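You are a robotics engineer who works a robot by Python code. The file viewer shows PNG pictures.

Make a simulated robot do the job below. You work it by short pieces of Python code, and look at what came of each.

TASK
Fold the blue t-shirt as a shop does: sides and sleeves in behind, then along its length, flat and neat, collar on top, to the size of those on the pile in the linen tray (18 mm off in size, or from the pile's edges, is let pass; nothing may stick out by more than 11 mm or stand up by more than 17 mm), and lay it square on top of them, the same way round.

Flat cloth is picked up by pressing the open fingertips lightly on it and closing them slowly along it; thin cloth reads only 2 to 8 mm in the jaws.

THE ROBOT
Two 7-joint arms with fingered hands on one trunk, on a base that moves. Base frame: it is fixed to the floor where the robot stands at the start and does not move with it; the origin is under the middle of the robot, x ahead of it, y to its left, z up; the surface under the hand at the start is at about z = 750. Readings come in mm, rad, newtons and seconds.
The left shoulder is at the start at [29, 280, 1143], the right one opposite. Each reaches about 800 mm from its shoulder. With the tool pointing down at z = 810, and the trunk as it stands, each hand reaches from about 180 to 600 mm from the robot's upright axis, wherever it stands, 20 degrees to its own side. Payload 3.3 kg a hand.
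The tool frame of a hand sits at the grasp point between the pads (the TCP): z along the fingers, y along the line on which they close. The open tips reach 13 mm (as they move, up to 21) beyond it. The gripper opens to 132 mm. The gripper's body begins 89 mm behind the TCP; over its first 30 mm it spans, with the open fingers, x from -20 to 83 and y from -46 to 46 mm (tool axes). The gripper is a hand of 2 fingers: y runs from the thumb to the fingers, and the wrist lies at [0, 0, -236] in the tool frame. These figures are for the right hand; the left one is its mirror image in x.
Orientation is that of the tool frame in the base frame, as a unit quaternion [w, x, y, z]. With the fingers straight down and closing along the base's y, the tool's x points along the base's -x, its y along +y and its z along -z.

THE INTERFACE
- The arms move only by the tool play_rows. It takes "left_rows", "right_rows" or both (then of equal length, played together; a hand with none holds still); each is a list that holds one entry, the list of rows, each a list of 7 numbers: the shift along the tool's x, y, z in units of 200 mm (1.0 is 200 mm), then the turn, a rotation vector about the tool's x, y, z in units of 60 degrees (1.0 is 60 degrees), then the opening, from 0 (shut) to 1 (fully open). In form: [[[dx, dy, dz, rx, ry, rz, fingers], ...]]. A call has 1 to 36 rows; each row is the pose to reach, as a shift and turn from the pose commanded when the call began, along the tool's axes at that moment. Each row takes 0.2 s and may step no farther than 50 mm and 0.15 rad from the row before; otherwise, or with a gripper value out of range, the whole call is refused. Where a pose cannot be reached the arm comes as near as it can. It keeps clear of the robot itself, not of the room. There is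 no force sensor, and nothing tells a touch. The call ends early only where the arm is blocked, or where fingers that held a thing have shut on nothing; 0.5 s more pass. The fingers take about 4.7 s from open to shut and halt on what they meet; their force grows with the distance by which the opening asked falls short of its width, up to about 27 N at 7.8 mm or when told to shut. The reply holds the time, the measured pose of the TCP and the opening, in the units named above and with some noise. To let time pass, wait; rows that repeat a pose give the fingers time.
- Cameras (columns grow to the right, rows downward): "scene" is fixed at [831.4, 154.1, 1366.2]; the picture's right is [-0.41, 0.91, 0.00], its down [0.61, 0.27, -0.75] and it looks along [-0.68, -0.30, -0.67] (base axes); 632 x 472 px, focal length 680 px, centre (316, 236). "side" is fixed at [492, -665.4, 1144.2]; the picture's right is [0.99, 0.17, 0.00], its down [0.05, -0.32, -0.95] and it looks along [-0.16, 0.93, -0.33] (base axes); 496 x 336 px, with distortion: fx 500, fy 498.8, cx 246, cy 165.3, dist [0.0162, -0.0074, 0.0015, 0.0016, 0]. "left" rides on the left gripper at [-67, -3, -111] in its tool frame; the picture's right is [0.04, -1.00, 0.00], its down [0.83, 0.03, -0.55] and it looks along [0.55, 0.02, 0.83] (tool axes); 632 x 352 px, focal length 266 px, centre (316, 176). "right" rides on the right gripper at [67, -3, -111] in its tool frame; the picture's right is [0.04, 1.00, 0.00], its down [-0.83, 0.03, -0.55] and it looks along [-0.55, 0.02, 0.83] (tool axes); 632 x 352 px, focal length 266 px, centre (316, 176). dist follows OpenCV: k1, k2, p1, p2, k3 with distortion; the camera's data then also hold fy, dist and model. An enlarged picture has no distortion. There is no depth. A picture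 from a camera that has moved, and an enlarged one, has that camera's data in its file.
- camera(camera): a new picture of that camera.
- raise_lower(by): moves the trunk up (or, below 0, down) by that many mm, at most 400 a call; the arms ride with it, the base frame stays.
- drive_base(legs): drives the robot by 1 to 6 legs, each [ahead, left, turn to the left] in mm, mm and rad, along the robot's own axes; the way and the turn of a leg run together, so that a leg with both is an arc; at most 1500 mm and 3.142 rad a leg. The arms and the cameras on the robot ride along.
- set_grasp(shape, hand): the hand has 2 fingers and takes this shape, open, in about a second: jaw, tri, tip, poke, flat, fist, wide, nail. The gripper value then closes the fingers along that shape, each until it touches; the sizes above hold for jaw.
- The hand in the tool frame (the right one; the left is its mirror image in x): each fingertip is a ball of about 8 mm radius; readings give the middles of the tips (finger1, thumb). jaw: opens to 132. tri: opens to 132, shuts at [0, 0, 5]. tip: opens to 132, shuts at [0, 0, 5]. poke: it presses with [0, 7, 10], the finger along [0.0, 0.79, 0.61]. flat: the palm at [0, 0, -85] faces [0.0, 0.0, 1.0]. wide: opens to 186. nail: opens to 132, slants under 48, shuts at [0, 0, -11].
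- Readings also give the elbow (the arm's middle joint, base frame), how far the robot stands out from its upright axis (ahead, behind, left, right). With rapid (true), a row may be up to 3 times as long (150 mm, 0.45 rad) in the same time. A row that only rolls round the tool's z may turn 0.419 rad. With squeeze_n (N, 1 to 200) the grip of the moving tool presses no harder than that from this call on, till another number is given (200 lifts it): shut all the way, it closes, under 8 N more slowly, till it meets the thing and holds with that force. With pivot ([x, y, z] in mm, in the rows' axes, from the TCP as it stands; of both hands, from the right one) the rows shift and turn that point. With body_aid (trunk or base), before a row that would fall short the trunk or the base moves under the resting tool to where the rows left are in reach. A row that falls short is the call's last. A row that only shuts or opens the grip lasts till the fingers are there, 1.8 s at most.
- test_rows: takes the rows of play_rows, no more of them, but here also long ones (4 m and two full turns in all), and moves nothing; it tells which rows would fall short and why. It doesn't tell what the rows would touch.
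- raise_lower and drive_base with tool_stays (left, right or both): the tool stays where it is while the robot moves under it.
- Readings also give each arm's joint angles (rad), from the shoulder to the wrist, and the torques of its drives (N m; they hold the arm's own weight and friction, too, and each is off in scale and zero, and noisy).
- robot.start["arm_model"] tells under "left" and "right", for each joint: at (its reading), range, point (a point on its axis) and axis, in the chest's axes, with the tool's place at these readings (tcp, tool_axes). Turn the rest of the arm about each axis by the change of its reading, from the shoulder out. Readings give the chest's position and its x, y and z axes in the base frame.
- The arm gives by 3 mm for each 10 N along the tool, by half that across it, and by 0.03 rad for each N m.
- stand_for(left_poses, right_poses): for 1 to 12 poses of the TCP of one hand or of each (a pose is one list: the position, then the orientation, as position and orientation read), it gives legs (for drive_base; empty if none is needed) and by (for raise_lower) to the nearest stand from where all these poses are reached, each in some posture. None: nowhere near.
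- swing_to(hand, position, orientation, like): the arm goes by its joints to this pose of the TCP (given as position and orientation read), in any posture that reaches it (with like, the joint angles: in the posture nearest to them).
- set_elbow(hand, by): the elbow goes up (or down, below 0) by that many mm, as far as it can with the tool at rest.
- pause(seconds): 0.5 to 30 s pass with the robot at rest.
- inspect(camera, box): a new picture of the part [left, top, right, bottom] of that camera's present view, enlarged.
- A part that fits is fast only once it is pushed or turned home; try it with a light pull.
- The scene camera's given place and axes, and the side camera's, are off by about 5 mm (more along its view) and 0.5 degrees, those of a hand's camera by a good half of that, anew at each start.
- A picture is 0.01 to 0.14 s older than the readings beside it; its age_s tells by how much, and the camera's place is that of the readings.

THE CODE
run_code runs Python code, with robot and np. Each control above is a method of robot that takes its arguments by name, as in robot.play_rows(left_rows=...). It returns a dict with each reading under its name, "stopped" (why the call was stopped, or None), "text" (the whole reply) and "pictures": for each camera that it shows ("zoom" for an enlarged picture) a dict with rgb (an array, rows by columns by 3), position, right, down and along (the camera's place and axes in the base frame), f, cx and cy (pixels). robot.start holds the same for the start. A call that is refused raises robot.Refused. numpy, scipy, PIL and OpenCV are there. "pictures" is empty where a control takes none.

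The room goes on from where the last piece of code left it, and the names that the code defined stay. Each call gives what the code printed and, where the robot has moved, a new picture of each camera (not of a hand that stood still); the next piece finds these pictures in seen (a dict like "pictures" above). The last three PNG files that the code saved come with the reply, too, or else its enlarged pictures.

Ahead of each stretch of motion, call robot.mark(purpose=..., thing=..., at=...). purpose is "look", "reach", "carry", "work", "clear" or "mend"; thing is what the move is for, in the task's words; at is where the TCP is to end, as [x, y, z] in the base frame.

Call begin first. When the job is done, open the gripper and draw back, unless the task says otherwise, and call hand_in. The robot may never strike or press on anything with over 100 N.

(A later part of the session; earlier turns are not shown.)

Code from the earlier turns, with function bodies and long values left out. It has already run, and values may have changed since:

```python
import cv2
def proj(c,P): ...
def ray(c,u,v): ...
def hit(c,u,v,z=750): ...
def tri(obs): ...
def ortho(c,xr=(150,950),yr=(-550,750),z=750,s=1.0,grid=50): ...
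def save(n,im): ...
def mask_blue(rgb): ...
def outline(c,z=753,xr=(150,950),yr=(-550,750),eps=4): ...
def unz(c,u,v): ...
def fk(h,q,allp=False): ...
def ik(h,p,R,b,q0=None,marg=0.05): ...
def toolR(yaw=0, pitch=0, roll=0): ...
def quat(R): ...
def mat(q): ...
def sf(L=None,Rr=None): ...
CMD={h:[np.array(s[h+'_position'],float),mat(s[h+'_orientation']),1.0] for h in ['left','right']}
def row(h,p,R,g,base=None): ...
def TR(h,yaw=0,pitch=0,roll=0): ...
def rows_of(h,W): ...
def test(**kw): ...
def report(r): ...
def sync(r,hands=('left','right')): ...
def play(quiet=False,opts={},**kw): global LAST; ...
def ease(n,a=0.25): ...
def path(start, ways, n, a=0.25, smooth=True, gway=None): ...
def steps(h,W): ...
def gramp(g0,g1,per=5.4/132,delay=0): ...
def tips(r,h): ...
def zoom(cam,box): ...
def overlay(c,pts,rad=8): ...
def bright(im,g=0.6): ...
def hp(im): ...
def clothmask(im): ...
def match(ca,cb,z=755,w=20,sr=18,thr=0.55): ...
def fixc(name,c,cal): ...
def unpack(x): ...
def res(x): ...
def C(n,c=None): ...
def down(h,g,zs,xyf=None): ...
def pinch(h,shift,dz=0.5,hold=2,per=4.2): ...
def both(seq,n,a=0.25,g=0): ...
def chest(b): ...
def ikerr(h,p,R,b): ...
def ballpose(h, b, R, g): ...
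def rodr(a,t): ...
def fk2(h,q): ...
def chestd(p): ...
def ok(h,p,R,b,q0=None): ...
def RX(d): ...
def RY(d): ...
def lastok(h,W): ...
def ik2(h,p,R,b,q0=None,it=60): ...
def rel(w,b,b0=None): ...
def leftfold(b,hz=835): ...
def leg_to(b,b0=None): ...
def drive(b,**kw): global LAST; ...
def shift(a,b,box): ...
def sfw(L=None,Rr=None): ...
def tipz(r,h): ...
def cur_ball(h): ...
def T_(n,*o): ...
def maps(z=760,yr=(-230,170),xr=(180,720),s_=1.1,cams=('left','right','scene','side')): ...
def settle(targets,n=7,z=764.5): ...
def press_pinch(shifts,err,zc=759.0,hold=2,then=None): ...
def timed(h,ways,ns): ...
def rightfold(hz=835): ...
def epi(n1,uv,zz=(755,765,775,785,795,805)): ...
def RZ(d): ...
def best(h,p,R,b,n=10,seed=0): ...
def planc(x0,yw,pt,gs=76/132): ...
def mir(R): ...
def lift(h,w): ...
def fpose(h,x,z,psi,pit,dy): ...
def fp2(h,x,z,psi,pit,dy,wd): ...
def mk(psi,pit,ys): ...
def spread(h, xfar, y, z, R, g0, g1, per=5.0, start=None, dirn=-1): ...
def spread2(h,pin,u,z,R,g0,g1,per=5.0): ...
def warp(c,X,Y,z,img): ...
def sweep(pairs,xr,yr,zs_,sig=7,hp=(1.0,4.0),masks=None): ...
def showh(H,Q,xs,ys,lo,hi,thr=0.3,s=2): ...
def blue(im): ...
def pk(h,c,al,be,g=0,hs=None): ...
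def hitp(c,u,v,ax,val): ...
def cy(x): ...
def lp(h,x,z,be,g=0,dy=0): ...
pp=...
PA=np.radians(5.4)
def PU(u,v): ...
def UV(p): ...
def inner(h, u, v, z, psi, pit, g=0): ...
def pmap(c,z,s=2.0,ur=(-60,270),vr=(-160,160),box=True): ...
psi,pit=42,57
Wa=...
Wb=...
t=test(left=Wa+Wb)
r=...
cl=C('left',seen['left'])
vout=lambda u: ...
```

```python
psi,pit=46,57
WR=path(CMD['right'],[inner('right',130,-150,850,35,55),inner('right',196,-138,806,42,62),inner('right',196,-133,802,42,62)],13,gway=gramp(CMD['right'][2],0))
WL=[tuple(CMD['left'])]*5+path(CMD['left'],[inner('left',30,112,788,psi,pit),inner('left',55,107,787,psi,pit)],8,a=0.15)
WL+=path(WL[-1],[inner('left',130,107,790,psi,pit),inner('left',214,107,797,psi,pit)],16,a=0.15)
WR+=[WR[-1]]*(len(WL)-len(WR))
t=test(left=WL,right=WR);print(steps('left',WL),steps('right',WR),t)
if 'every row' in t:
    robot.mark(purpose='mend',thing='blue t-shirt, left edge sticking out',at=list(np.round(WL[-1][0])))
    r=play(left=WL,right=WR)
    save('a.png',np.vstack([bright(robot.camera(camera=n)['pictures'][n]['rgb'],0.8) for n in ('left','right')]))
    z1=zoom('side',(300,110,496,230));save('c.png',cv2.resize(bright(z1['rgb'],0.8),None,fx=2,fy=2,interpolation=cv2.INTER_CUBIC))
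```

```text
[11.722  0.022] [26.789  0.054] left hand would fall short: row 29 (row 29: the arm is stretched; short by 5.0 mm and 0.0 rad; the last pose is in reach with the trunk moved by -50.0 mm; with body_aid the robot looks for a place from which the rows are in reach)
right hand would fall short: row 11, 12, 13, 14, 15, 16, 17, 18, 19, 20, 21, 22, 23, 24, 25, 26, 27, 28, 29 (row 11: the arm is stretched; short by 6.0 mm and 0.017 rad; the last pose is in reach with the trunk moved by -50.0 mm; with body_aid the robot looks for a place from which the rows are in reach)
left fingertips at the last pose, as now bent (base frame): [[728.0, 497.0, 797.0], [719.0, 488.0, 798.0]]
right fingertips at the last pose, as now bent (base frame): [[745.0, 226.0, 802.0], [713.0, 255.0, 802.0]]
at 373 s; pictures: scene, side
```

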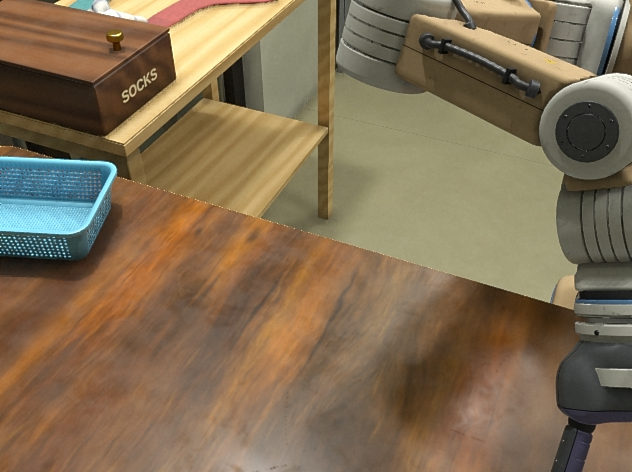

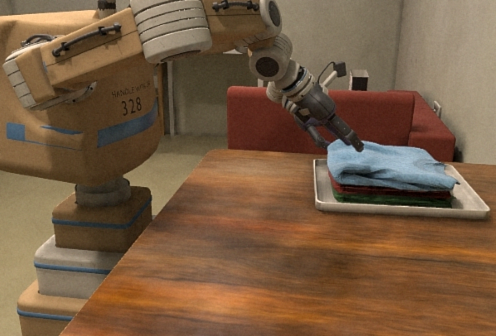

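```python
for pr_ in (33,28,24):
    WR=path(CMD['right'],[inner('right',130,-150,850,25,55),inner('right',192,-139,806,pr_,60),inner('right',192,-134,803,pr_,60)],13,gway=gramp(CMD['right'][2],0))
    WL=[tuple(CMD['left'])]*5+path(CMD['left'],[inner('left',30,112,788,45,57),inner('left',55,107,787,46,57)],8,a=0.15)
    WL+=path(WL[-1],[inner('left',130,107,790,46,57),inner('left',213,108,797,42,57)],16,a=0.15)
    WR+=[WR[-1]]*(len(WL)-len(WR))
    t=test(left=WL,right=WR);print(pr_,t.split('\n')[0][:200])
    if 'every row' in t: break
if 'every row' in t:
    robot.mark(purpose='mend',thing='blue t-shirt, left edge sticking out',at=[float(x) for x in np.round(WL[-1][0])])
    r=play(left=WL,right=WR)
    z1=zoom('side',(300,110,496,230));save('c.png',cv2.resize(bright(z1['rgb'],0.8),None,fx=2,fy=2,interpolation=cv2.INTER_CUBIC))
```

```text
33 every row is in reach
left [722.4 494.8 799.2] err [ 4.4 -0.3 -0.5] rot [0.002 0.002 0.001] w 0.0 [[0.0, 5.6, 5.0], [-0.1, -3.0, 4.5]] q [1.653, 0.073, -2.112, 0.433, -0.175, 0.429, -2.836] tq [19.7, 0.23, 4.02, -2.73, 0.99, -0.14, -0.15] elb [299.0, 656.0, 994.0]
right [720.8 235.5 805.1] err [ 0.8  0.4 -0.4] rot [-0.003 -0.003  0.001] w 0.0 [[-0.1, 5.5, 3.7], [0.5, -3.8, 3.4]] q [1.703, 0.3, -2.101, 0.75, -0.093, 0.295, -2.861] tq [18.09, 0.56, 4.06, -1.37, 1.22, -0.28, -0.13] elb [308.0, 36.0, 1009.0]
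t 380.2 stopped None base [-29.5, 366.3, 0.024] chest [0.3, 371.0, 1017.6] [0.9933, 0.0236, -0.1133]
at 380 s; pictures: scene, right, left, side, c.png
```

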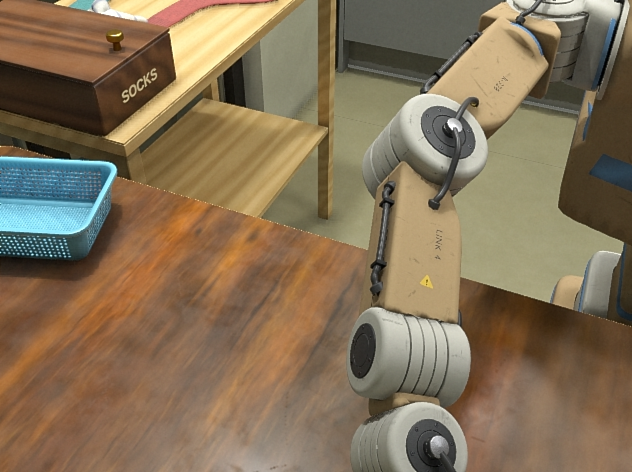

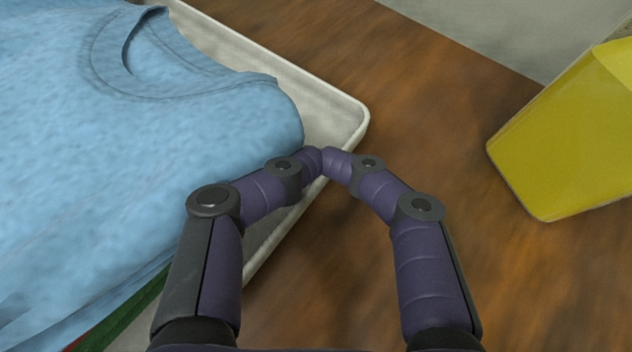

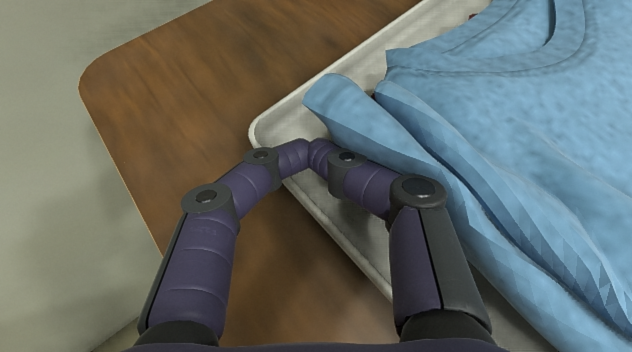

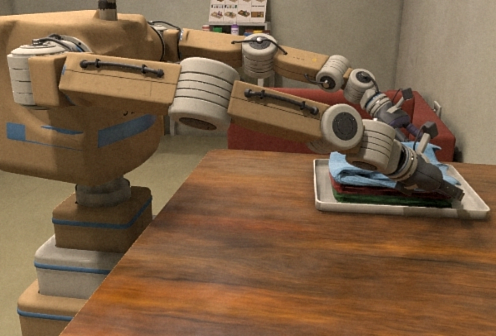

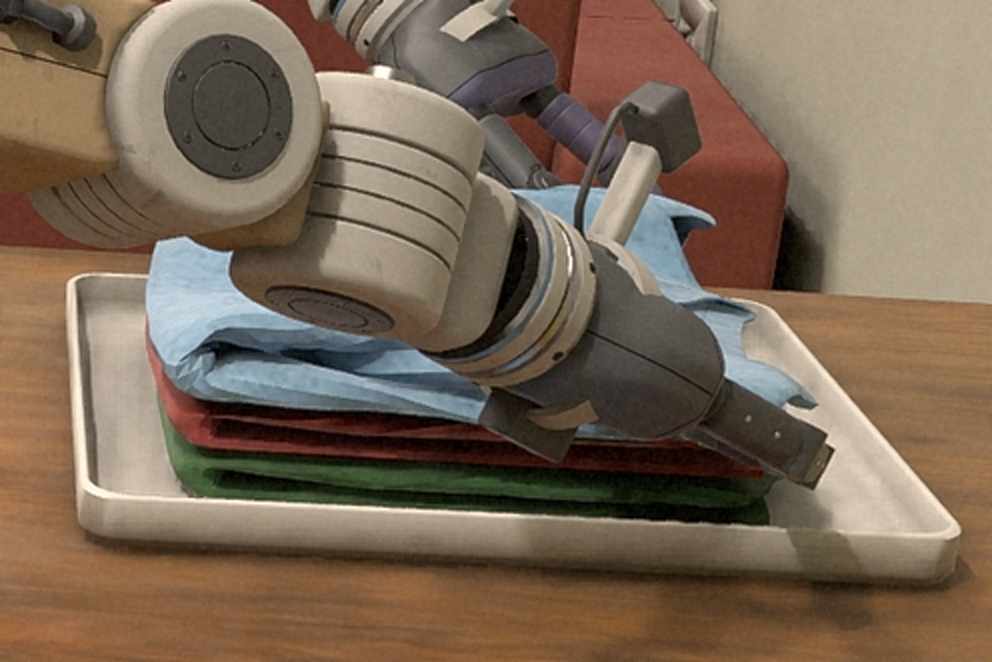

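```python
zl=zoom('left',(270,10,632,320));save('a.png',cv2.resize(bright(zl['rgb'],0.8),None,fx=1.6,fy=1.6,interpolation=cv2.INTER_CUBIC))
cl=C('left',seen['left']);sd=C('side',z1);cr=C('right',seen['right'])
print(UV(cl['position']),cl['position'])
for nm,uv in (('lip corner',(304,103)),('lip corner2',(333,74)),('collar L corner',(386,50)),('lip mid',(430,160)),('lip near',(500,260))):
    print(nm,[(z,np.round(UV(hit(cl,*uv,z=z))).tolist(),np.round(2*proj(sd,hit(cl,*uv,z=z))).tolist()) for z in (800,810,820,830)])
zr=zoom('right',(60,0,400,352));save('b.png',cv2.resize(bright(zr['rgb'],0.8),None,fx=1.6,fy=1.6,interpolation=cv2.INTER_CUBIC))
```

```text
[171.3656862 153.7585773] [671.13519885 528.20312698 917.17841916]
lip corner [(800, [247.0, 97.0], [721.0, 259.0]), (810, [241.0, 102.0], [706.0, 234.0]), (820, [234.0, 106.0], [691.0, 209.0]), (830, [228.0, 111.0], [676.0, 184.0])]
lip corner2 [(800, [250.0, 71.0], [746.0, 277.0]), (810, [244.0, 78.0], [728.0, 250.0]), (820, [237.0, 85.0], [711.0, 223.0]), (830, [230.0, 92.0], [694.0, 196.0])]
collar L corner [(800, [241.0, 36.0], [749.0, 303.0]), (810, [235.0, 46.0], [730.0, 273.0]), (820, [229.0, 56.0], [712.0, 243.0]), (830, [223.0, 66.0], [695.0, 213.0])]
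lip mid [(800, [179.0, 76.0], [575.0, 269.0]), (810, [178.0, 83.0], [573.0, 243.0]), (820, [177.0, 90.0], [570.0, 216.0]), (830, [177.0, 96.0], [568.0, 191.0])]
lip near [(800, [131.0, 93.0], [457.0, 254.0]), (810, [134.0, 98.0], [465.0, 229.0]), (820, [137.0, 104.0], [472.0, 205.0]), (830, [141.0, 109.0], [480.0, 181.0])]
at 380 s; pictures: a.png, b.png
```

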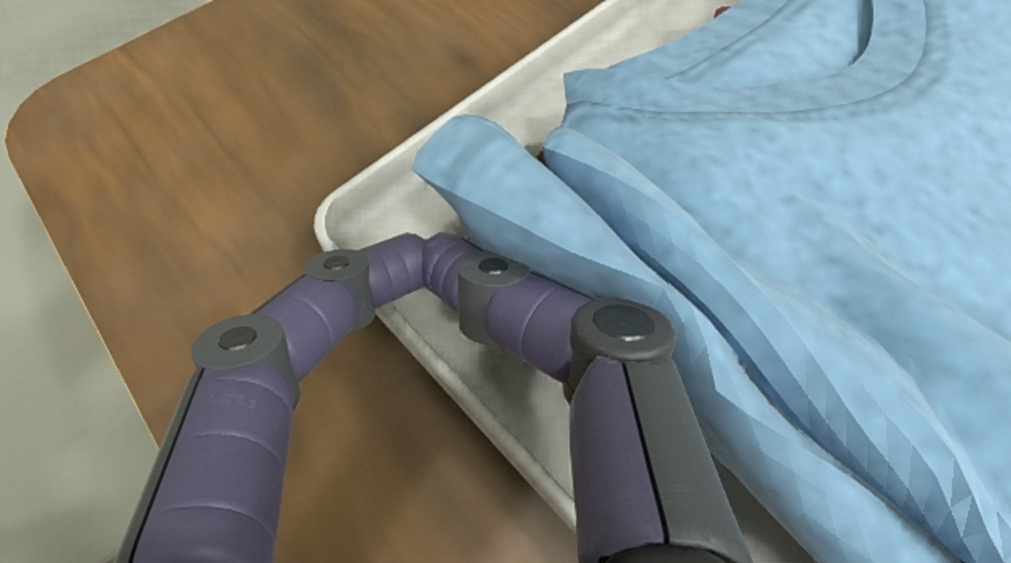

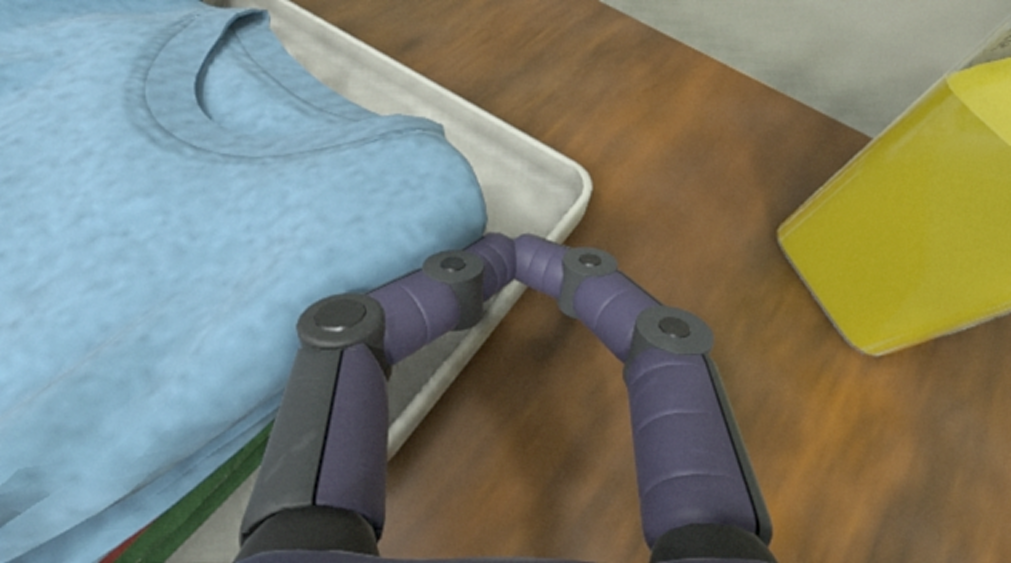

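```python
WL=timed('left',[inner('left',210,104,815,42,57),inner('left',207,99,828,42,58),inner('left',205,91,818,43,59),inner('left',202,88,808,44,59)],[3,3,3,3])
WL+=path(WL[-1],[inner('left',150,92,809,48,59),inner('left',85,101,812,48,59)],12,a=0.2)
WL+=path(WL[-1],[inner('left',78,106,830,46,57),inner('left',90,100,885,30,48)],7,a=0.3)
t=test(left=WL);print(steps('left',WL),t)
if 'every row' in t:
    robot.mark(purpose='mend',thing='blue t-shirt, left edge sticking out',at=[float(x) for x in np.round(WL[23][0])])
    r=play(left=WL)
    cl=C('left',robot.camera(camera='left')['pictures']['left'])
    save('a.png',pmap(cl,812))
    save('b.png',cv2.resize(bright(zoom('left',(160,0,560,240))['rgb'],0.8),None,fx=1.6,fy=1.6,interpolation=cv2.INTER_CUBIC))
```

```text
[17.439  0.078] every row is in reach
left fingertips at the last pose, as now bent (base frame): [[601.0, 479.0, 885.0], [597.0, 472.0, 885.0]]
left [595.5 475.5 888.4] err [0.6 0.1 0.1] rot [ 0.001 -0.005  0.004] w 0.7 [[0.1, 6.1, 4.2], [-0.5, -5.6, 2.8]] q [2.162, 0.325, -2.03, 1.527, -0.689, -0.143, -2.325] tq [16.35, 0.09, 6.59, -2.49, 0.67, -0.41, -0.13] elb [264.0, 727.0, 1136.0]
right [720.6 235.5 805.2] err [ 0.6  0.4 -0.3] rot [-0.003 -0.003  0.001] w 5.1 [[0.5, 2.7, 3.9], [0.1, -10.8, 3.6]] q [1.707, 0.3, -2.101, 0.752, -0.094, 0.295, -2.861] tq [17.74, 0.68, 4.1, -1.4, 1.14, -0.17, -0.09] elb [308.0, 35.0, 1009.0]
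t 386.9 stopped None base [-29.5, 366.3, 0.024] chest [-0.0, 371.1, 1016.1] [0.9932, 0.0236, -0.1138]
at 387 s; pictures: scene, right, left, side, a.png, b.png
```

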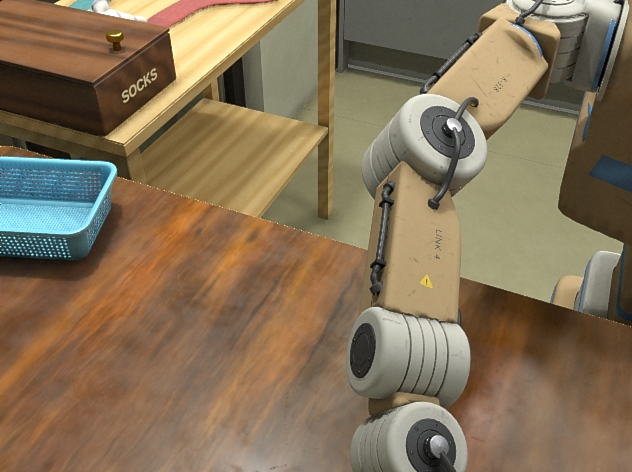

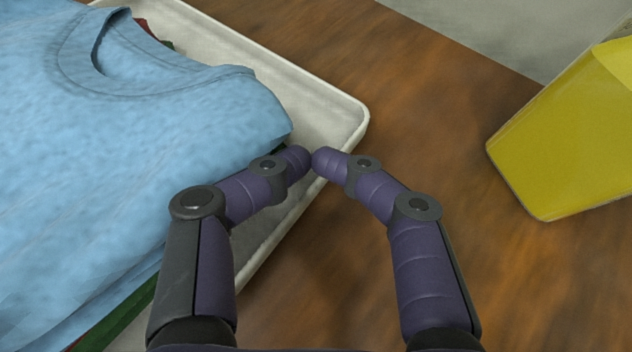

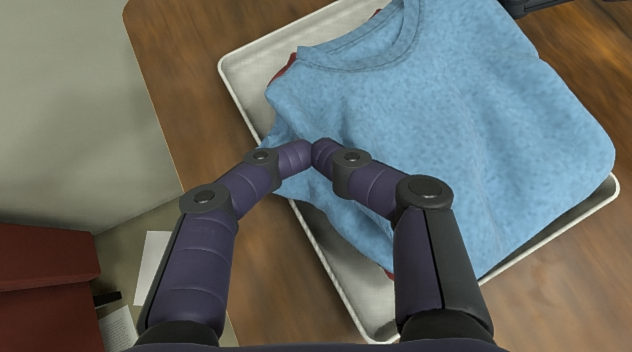

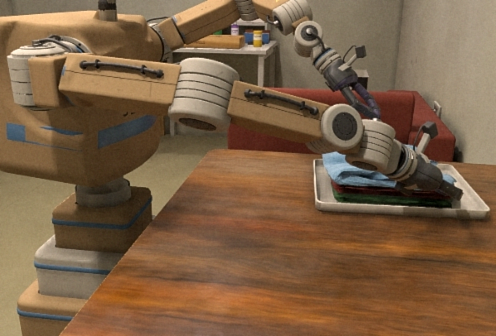

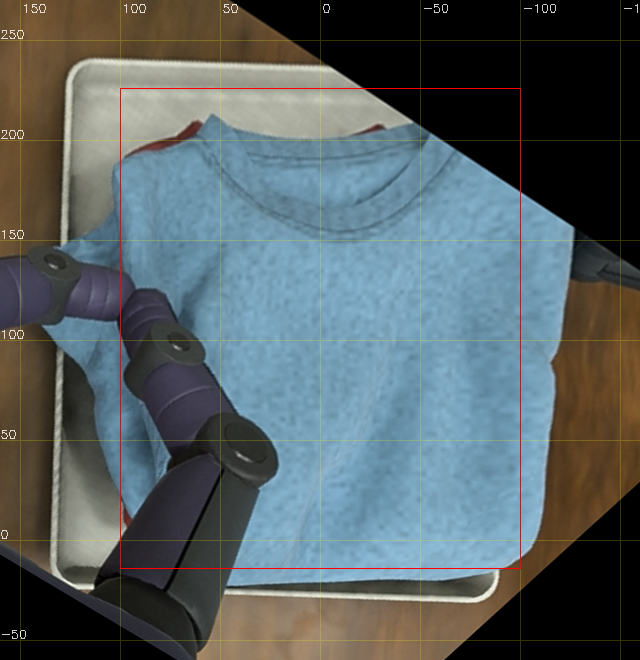

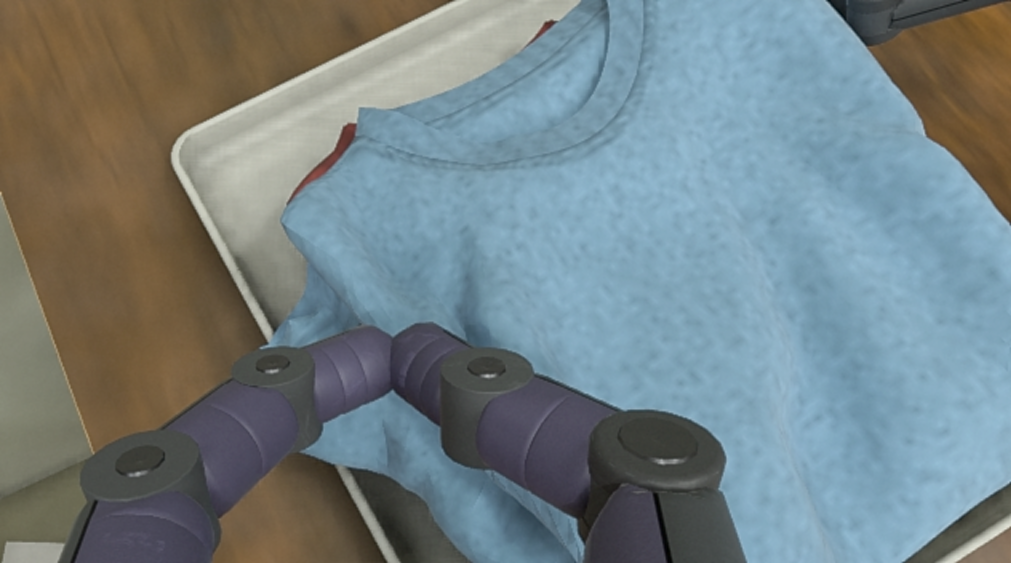

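```python
WL=path(CMD['left'],[inner('left',15,135,868,28,52)],7)
t=test(left=WL)
if 'every row' in t:
    robot.mark(purpose='mend',thing='blue t-shirt, left edge sticking out',at=[float(x) for x in np.round(WL[-1][0])])
    r=play(left=WL,quiet=True)
    cl2=C('left',robot.camera(camera='left')['pictures']['left'])
    save('a.png',pmap(cl2,805))
    zz=zoom('left',(200,0,500,170));save('b.png',cv2.resize(bright(zz['rgb'],0.8),None,fx=1.6,fy=1.6,interpolation=cv2.INTER_CUBIC))
    H,Q,xs,ys=sweep([(cl,cl2)],(470,770),(230,540),np.arange(765,860,1.),masks=blue,sig=5)
    save('c.png',showh(H,Q,xs,ys,785,840))
```

```text
at 389 s; pictures: scene, left, side, a.png, b.png, c.png
```

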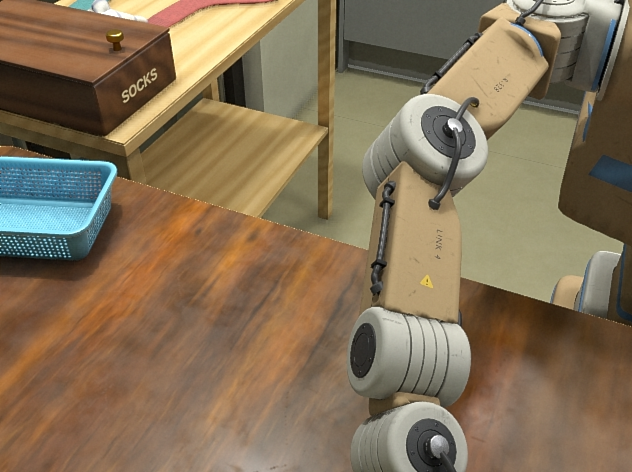

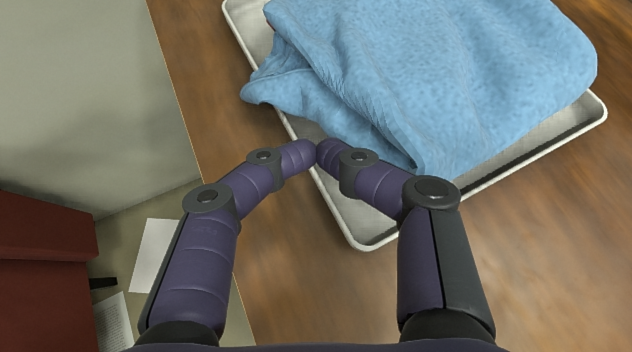

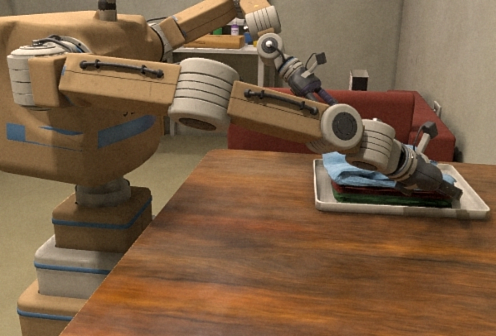

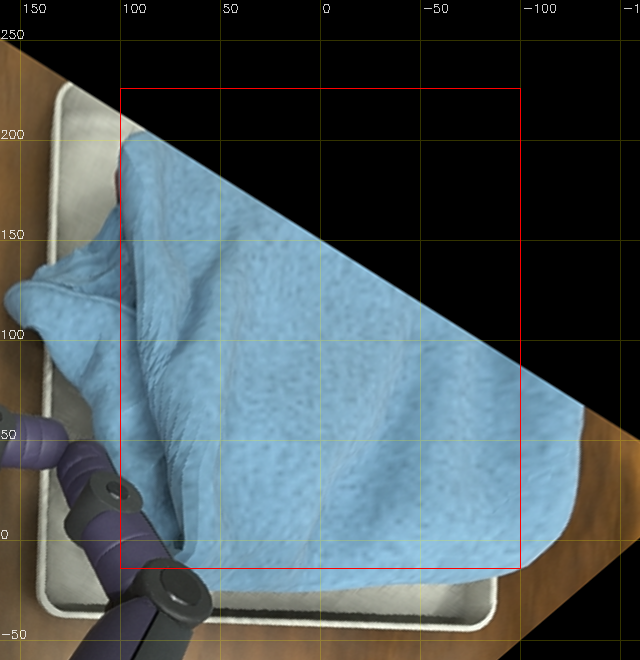

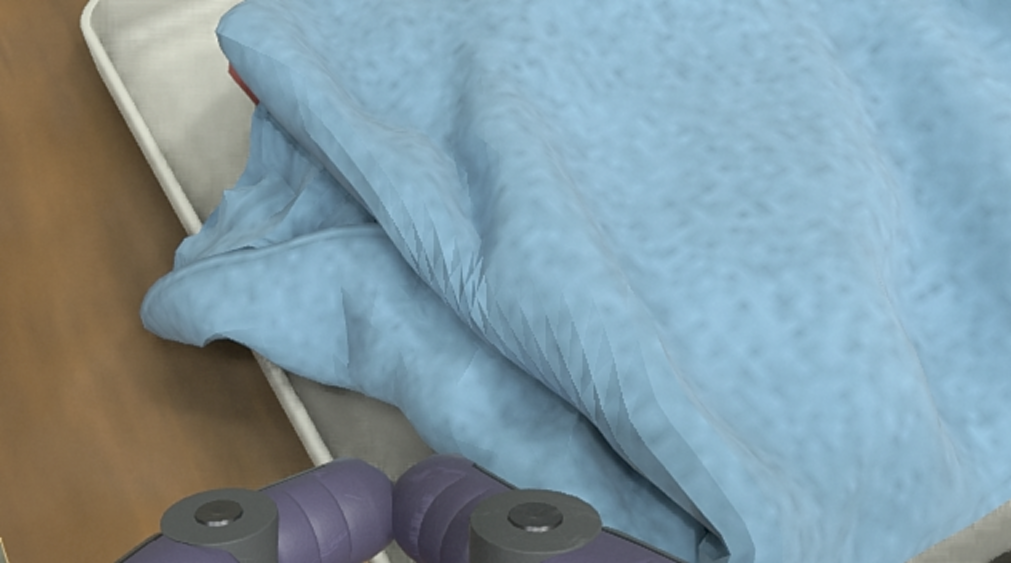

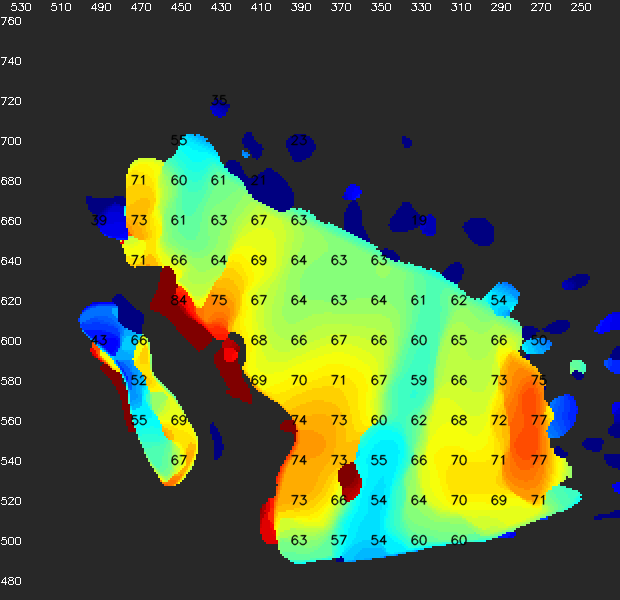

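```python
def mid(h,u,v,z,psi,pit,g=0):
    s=1 if h=='left' else -1
    return ballpose(h,np.r_[PU(u,v),z],TR(h,5.4-s*psi,pit),g)
gp=34/132
for psi in (60,55,50):
    WL=path(CMD['left'],[mid('left',100,165,835,psi,45,gp)],9,gway=gramp(0,gp))
    t=test(left=WL+path(WL[-1],[mid('left',115,146,785,psi,45,gp)],4));print(psi,t.split('\n')[0][:150])
    if 'every row' in t: break
if 'every row' in t:
    r=play(left=WL)
    cl3=C('left',robot.camera(camera='left')['pictures']['left'])
    z3=zoom('left',(200,0,500,170));save('b.png',cv2.resize(bright(z3['rgb'],0.8),None,fx=1.6,fy=1.6,interpolation=cv2.INTER_CUBIC));z3=C('left',z3);z2=C('left',zz)
    H,Q,xs,ys=sweep([(z2,z3)],(540,720),(400,560),np.arange(765,860,1.),masks=blue,sig=4,hp=(0.7,3))
    save('c.png',showh(H,Q,xs,ys,775,840,s=4))
```

```text
60 every row is in reach
left [598.  535.2 838.1] err [ 1.  -0.4 -0.4] rot [ 0.    -0.001 -0.005] w 33.0 [[0.4, 25.0, 6.1], [-0.2, -25.1, 4.5]] q [2.023, 0.482, -2.162, 1.215, -0.389, 0.483, -3.005] tq [16.77, -0.92, 6.68, -2.47, 0.85, -0.19, -0.1] elb [263.0, 772.0, 1091.0]
right [720.7 235.7 805.4] err [ 0.7  0.6 -0.1] rot [-0.003 -0.003  0.001] w 4.1 [[0.4, 0.5, 3.4], [0.2, -7.8, 1.6]] q [1.707, 0.3, -2.101, 0.752, -0.094, 0.295, -2.861] tq [17.27, 0.07, 4.11, -1.67, 1.15, -0.12, -0.08] elb [308.0, 35.0, 1009.0]
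t 391.1 stopped None base [-29.5, 366.3, 0.024] chest [0.1, 371.6, 1016.6] [0.9932, 0.0235, -0.1137]
at 391 s; pictures: scene, left, side, b.png, c.png
```

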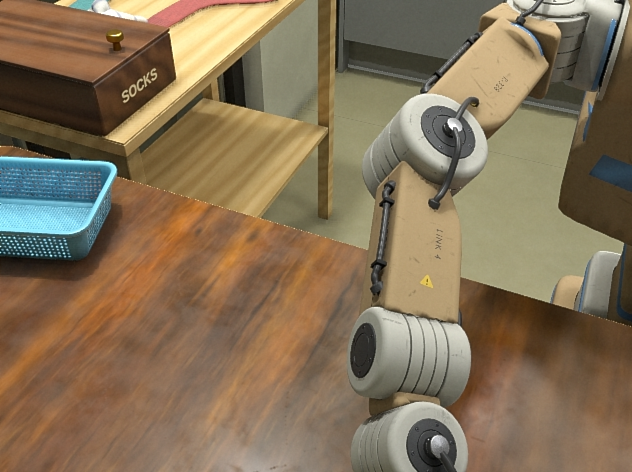

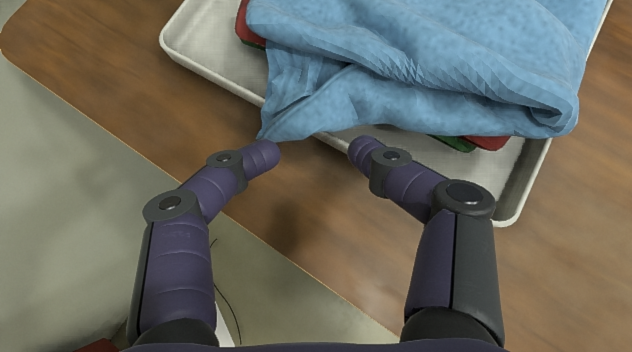

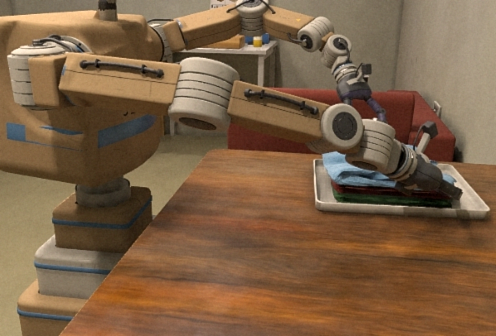

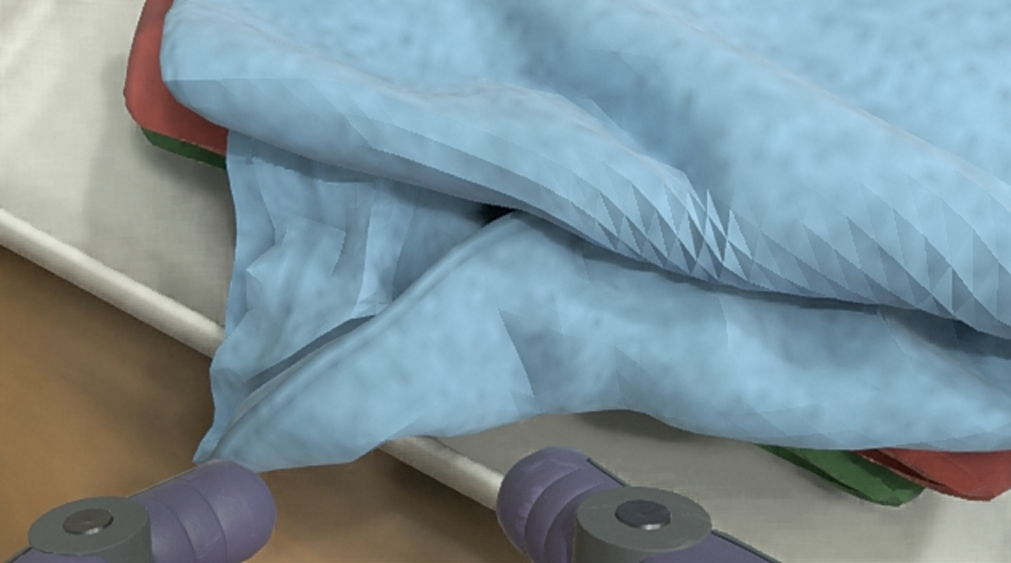

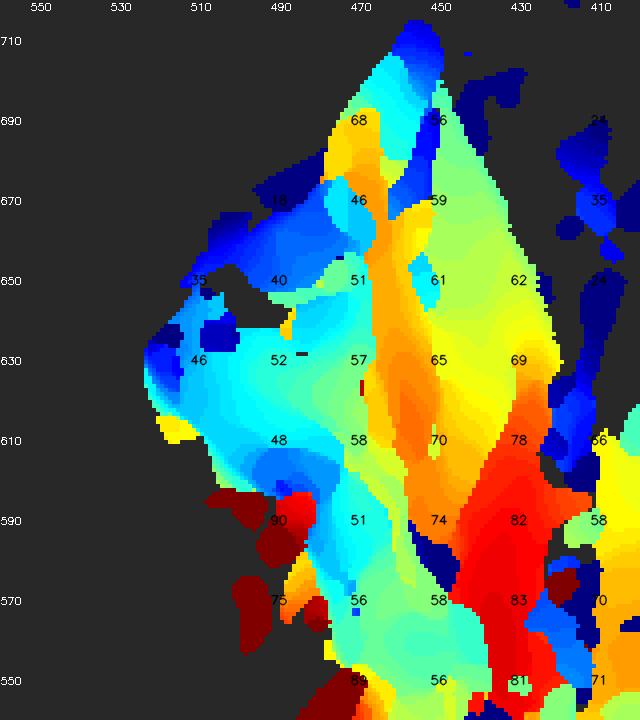

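```python
robot.mark(purpose='mend',thing='blue t-shirt, left lower corner',at=[631,497,803])
r=robot.raise_lower(by=-50,tool_stays='both');LAST=r;sync(r);report(r)
R=TR('left',5.4-58,45)
w=path(CMD['left'],[ballpose('left',[628,503,812],R,gp),ballpose('left',[634,495,800],R,gp)],6,a=0.3)
p0=w[-1][0]
for i in range(8): w.append((p0,R,gp*(1-(i+1)/8)))
w+=[w[-1]]*2
w2=path(w[-1],[mid('left',165,122,808,55,47),mid('left',205,112,808,48,52)],9)
w3=path(w2[-1],[mid('left',220,85,805,42,54),mid('left',222,60,804,38,55)],8)
t=test(left=w+w2+w3);print(t)
if 'every row' in t:
    r=play(left=w+w2)
    save('b.png',cv2.resize(bright(zoom('left',(230,20,632,300))['rgb'],0.8),None,fx=1.6,fy=1.6,interpolation=cv2.INTER_CUBIC))
```

```text
left [597.9 535.9 838.7] err [0. 0. 0.] rot [0. 0. 0.] w 33.0 [[0.4, 25.0, 6.1], [-0.2, -25.1, 4.5]] q [2.173, 0.496, -2.155, 1.251, -0.452, 0.531, -2.964] tq [16.61, -1.18, 6.5, -2.89, 0.87, -0.02, -0.14] elb [259.0, 775.0, 1071.0]
right [720.  236.  805.8] err [0. 0. 0.] rot [0. 0. 0.] w 4.4 [[-0.1, 1.8, 2.4], [0.6, -9.7, 1.5]] q [1.88, 0.36, -2.114, 0.909, -0.161, 0.26, -2.815] tq [17.42, -0.21, 4.66, -1.73, 1.04, -0.16, -0.07] elb [310.0, 19.0, 998.0]
t 392.6 stopped None base [-29.5, 366.3, 0.024] chest [7.5, 371.7, 968.4] [0.9885, 0.0234, -0.1497]
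every row is in reach
left fingertips at the last pose, as now bent (base frame): [[745.0, 461.0, 803.0], [717.0, 418.0, 804.0]]
left [701.9 493.7 811.2] err [-3.7  1.2  0.1] rot [ 0.013  0.009 -0.018] w 0.0 [[-0.2, 4.1, 3.7], [0.1, -6.8, 4.2]] q [1.902, 0.138, -2.143, 0.602, -0.333, 0.569, -2.861] tq [19.42, 0.26, 4.02, -3.53, 0.94, -0.17, -0.1] elb [304.0, 675.0, 1005.0]
right [720.1 235.6 805.4] err [ 0.1 -0.4 -0.4] rot [0. 0. 0.] w 4.8 [[0.1, 2.5, 2.3], [1.2, -7.5, 1.6]] q [1.881, 0.36, -2.114, 0.911, -0.161, 0.26, -2.815] tq [17.12, 0.45, 4.68, -1.59, 1.17, -0.22, -0.1] elb [310.0, 18.0, 998.0]
t 398.3 stopped stopped in row 24 (left hand): the held thing left the tool; the commanded pose is now the measured one base [-29.5, 366.3, 0.024] chest [7.9, 371.2, 968.3] [0.9884, 0.0235, -0.1501]
time_s: 398.3
left_position: [701.9, 493.7, 811.2]
left_orientation: [0.401, 0.336, 0.837, -0.159]
left_gripper_width: 0.0
left_shape: jaw
left_fingertips: [[-0.2, 4.1, 3.7], [0.1, -6.8, 4.2]]
left_joint angles: [1.902, 0.138, -2.143, 0.602, -0.333, 0.569, -2.861]
left_joint torques: [19.42, 0.26, 4.02, -3.53, 0.94, -0.17, -0.1]
left_elbow: [304.0, 675.0, 1005.0]
right_position: [720.1, 235.6, 805.4]
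right_orientation: [-0.163, 0.817, 0.286, 0.473]
right_gripper_width: 4.8
right_shape: jaw
right_fingertips: [[0.1, 2.5, 2.3], [1.2, -7.5, 1.6]]
right_joint angles: [1.881, 0.36, -2.114, 0.911, -0.161, 0.26, -2.815]
right_joint torques: [17.12, 0.45, 4.68, -1.59, 1.17, -0.22, -0.1]
right_elbow: [310.0, 18.0, 998.0]
left joints allow a turn about the tool's z of: [0.524, -6.109]
trunk travel left (down, up): [-250.0, 511.0]
robot x, y, heading: [-29.5, 366.3, 0.024]
stands out: [760.0, 300.0, 370.0, 440.0]
chest position: [7.9, 371.2, 968.3]
chest axes: [[0.9884, 0.0235, -0.1501], [-0.0237, 0.9997, 0.0004], [0.1501, 0.0031, 0.9887]]
stopped in row 24 (left hand): the held thing left the tool; the commanded pose is now the measured one
at 398 s; pictures: scene, left, side, b.png
```

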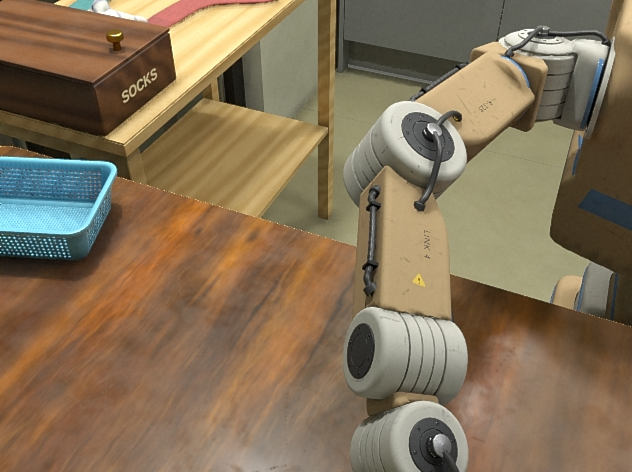

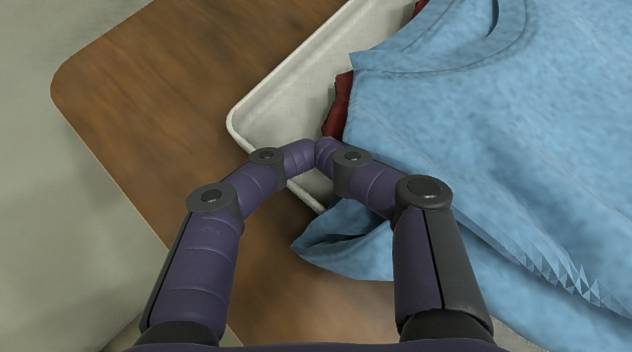

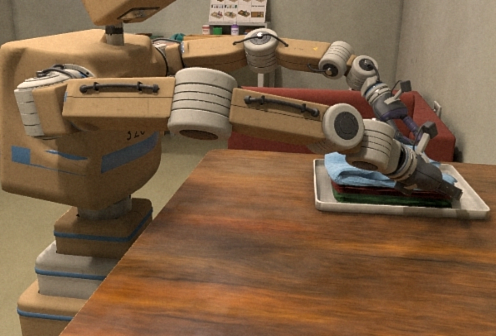

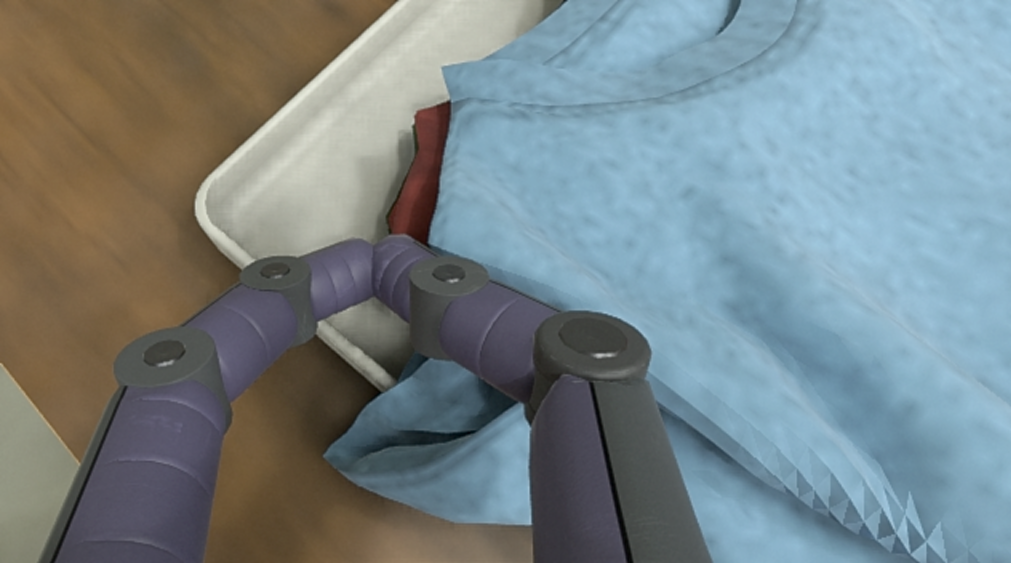

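```python
sync(LAST,('left',))
cl4=C('left',robot.camera(camera='left')['pictures']['left'])
print([ (z,np.round(UV(hit(cl4,291,246,z=z)))) for z in (775,785,795)])
gp=42/132
WL=path(CMD['left'],[mid('left',175,150,835,52,48,gp),mid('left',128,172,828,58,45,gp)],10,gway=gramp(0,gp))
t=test(left=WL);print(t.split('\n')[0][:150])
if 'every row' in t:
    r=play(left=WL,quiet=True)
    cl5=C('left',robot.camera(camera='left')['pictures']['left'])
    z5=zoom('left',(180,20,480,190));save('b.png',cv2.resize(bright(z5['rgb'],0.8),None,fx=1.6,fy=1.6,interpolation=cv2.INTER_CUBIC));z5=C('left',z5)
    save('a.png',np.hstack([pmap(c,790,s=3,ur=(40,240),vr=(40,200)) for c in (cl4,cl5)]))
```

```text
[(775, array([184., 157.])), (785, array([183., 157.])), (795, array([181., 156.]))]
every row is in reach
at 401 s; pictures: scene, left, side, b.png, a.png
```

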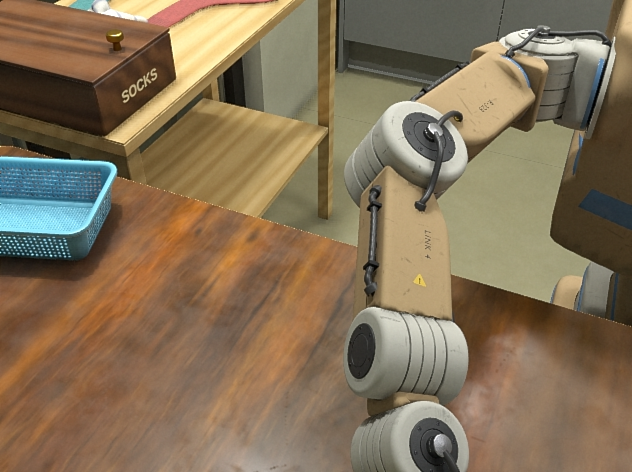

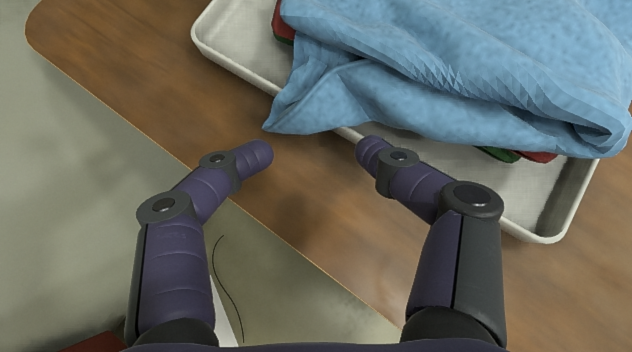

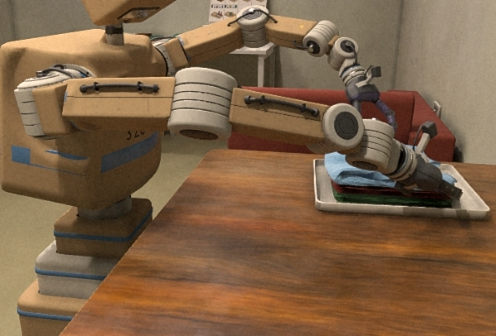

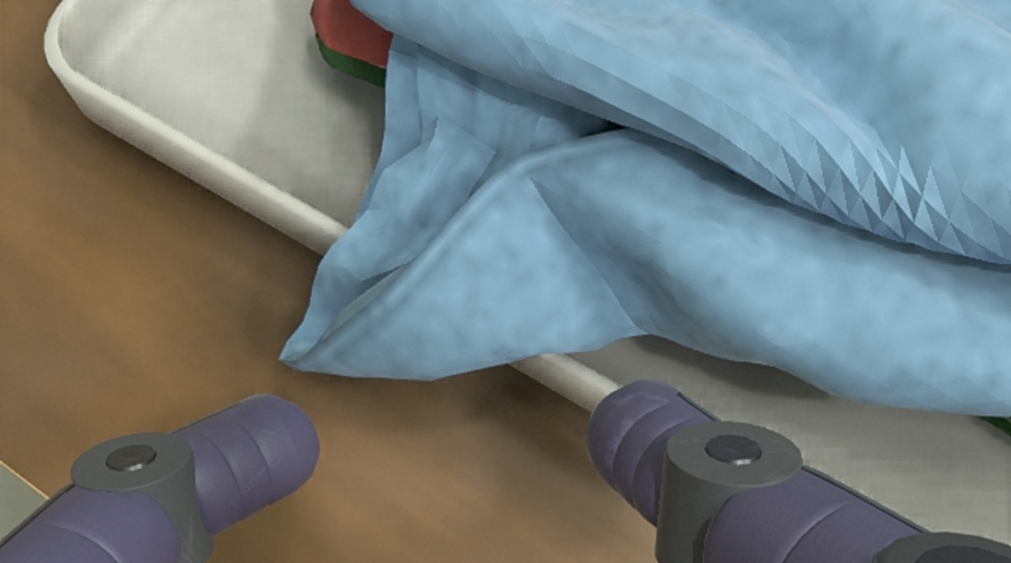

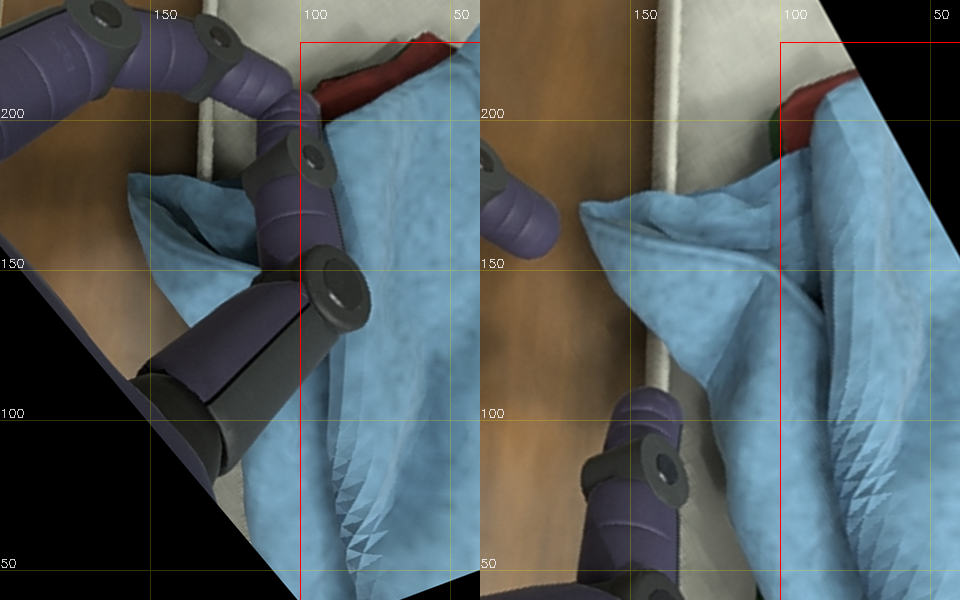

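```python
def rolled(psi,pit,roll): return TR('left',5.4-psi,pit)@RZ(roll)
Rg=rolled(45,47,-90);print(np.round(Rg,2), 'camera dir',np.round(-Rg[:,0],2))
gp=40/132
pre=ballpose('left',np.r_[PU(135,178),812],Rg,gp)
WL=path(CMD['left'],[pre],15)
Wg=path(WL[-1],[ballpose('left',np.r_[PU(160,153),786],Rg,gp)],4)
Ws=path(Wg[-1],[ballpose('left',np.r_[PU(205,130),812],rolled(40,48,-55),0),ballpose('left',np.r_[PU(228,90),815],rolled(28,50,-15),0),ballpose('left',np.r_[PU(228,48),808],rolled(20,53,0),0)],16)
t=test(left=WL+Wg+Ws);print(steps('left',WL+Wg+Ws),t)
if 'every row' in t:
    r=play(left=WL,quiet=True)
    cl6=C('left',robot.camera(camera='left')['pictures']['left'])
    save('b.png',cv2.resize(bright(cl6['rgb'],0.8),None,fx=1.6,fy=1.6,interpolation=cv2.INTER_CUBIC))
```

```text
[[-0.64 -0.53  0.56]
 [-0.77  0.43 -0.47]
 [-0.   -0.73 -0.68]] camera dir [0.64 0.77 0.  ]
[15.764  0.154] left hand would fall short: row 34, 35 (row 34: the arm would meet the robot's body; short by 6.0 mm and 0.017 rad; another posture of the arm reaches the last pose; with body_aid the robot looks for a place from which the rows are in reach)
left fingertips at the last pose, as now bent (base frame): [[743.0, 456.0, 808.0], [728.0, 401.0, 808.0]]
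at 401 s; pictures: scene, side
```

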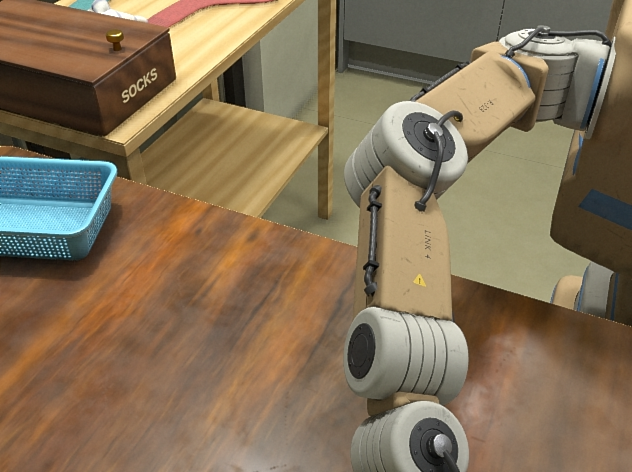

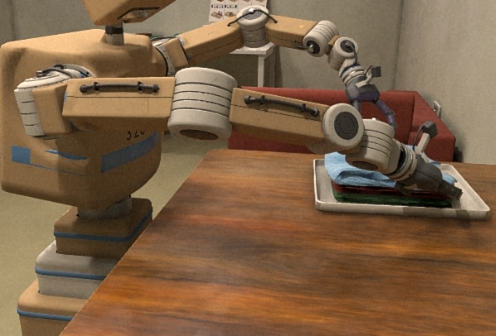

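```python
WL=path(CMD['left'],[pre],16)
Wg=path(WL[-1],[ballpose('left',np.r_[PU(160,153),786],Rg,gp)],4)
for pe,pte in ((26,53),(30,54),(34,55)):
    Ws=path(Wg[-1],[ballpose('left',np.r_[PU(205,130),812],rolled(40,48,-55),0),ballpose('left',np.r_[PU(228,90),815],rolled(32,50,-15),0),ballpose('left',np.r_[PU(226,48),808],rolled(pe,pte,0),0)],16)
    t=test(left=WL+Wg+Ws);print(pe,steps('left',WL+Wg+Ws),t.split('\n')[0][:200])
    if 'every row' in t: break
if 'every row' in t:
    r=play(left=WL,quiet=True)
    cl6=C('left',robot.camera(camera='left')['pictures']['left'])
    save('b.png',cv2.resize(bright(cl6['rgb'],0.8),None,fx=1.6,fy=1.6,interpolation=cv2.INTER_CUBIC))
```

```text
26 [15.766  0.145] every row is in reach
at 405 s; pictures: scene, left, side, b.png
```

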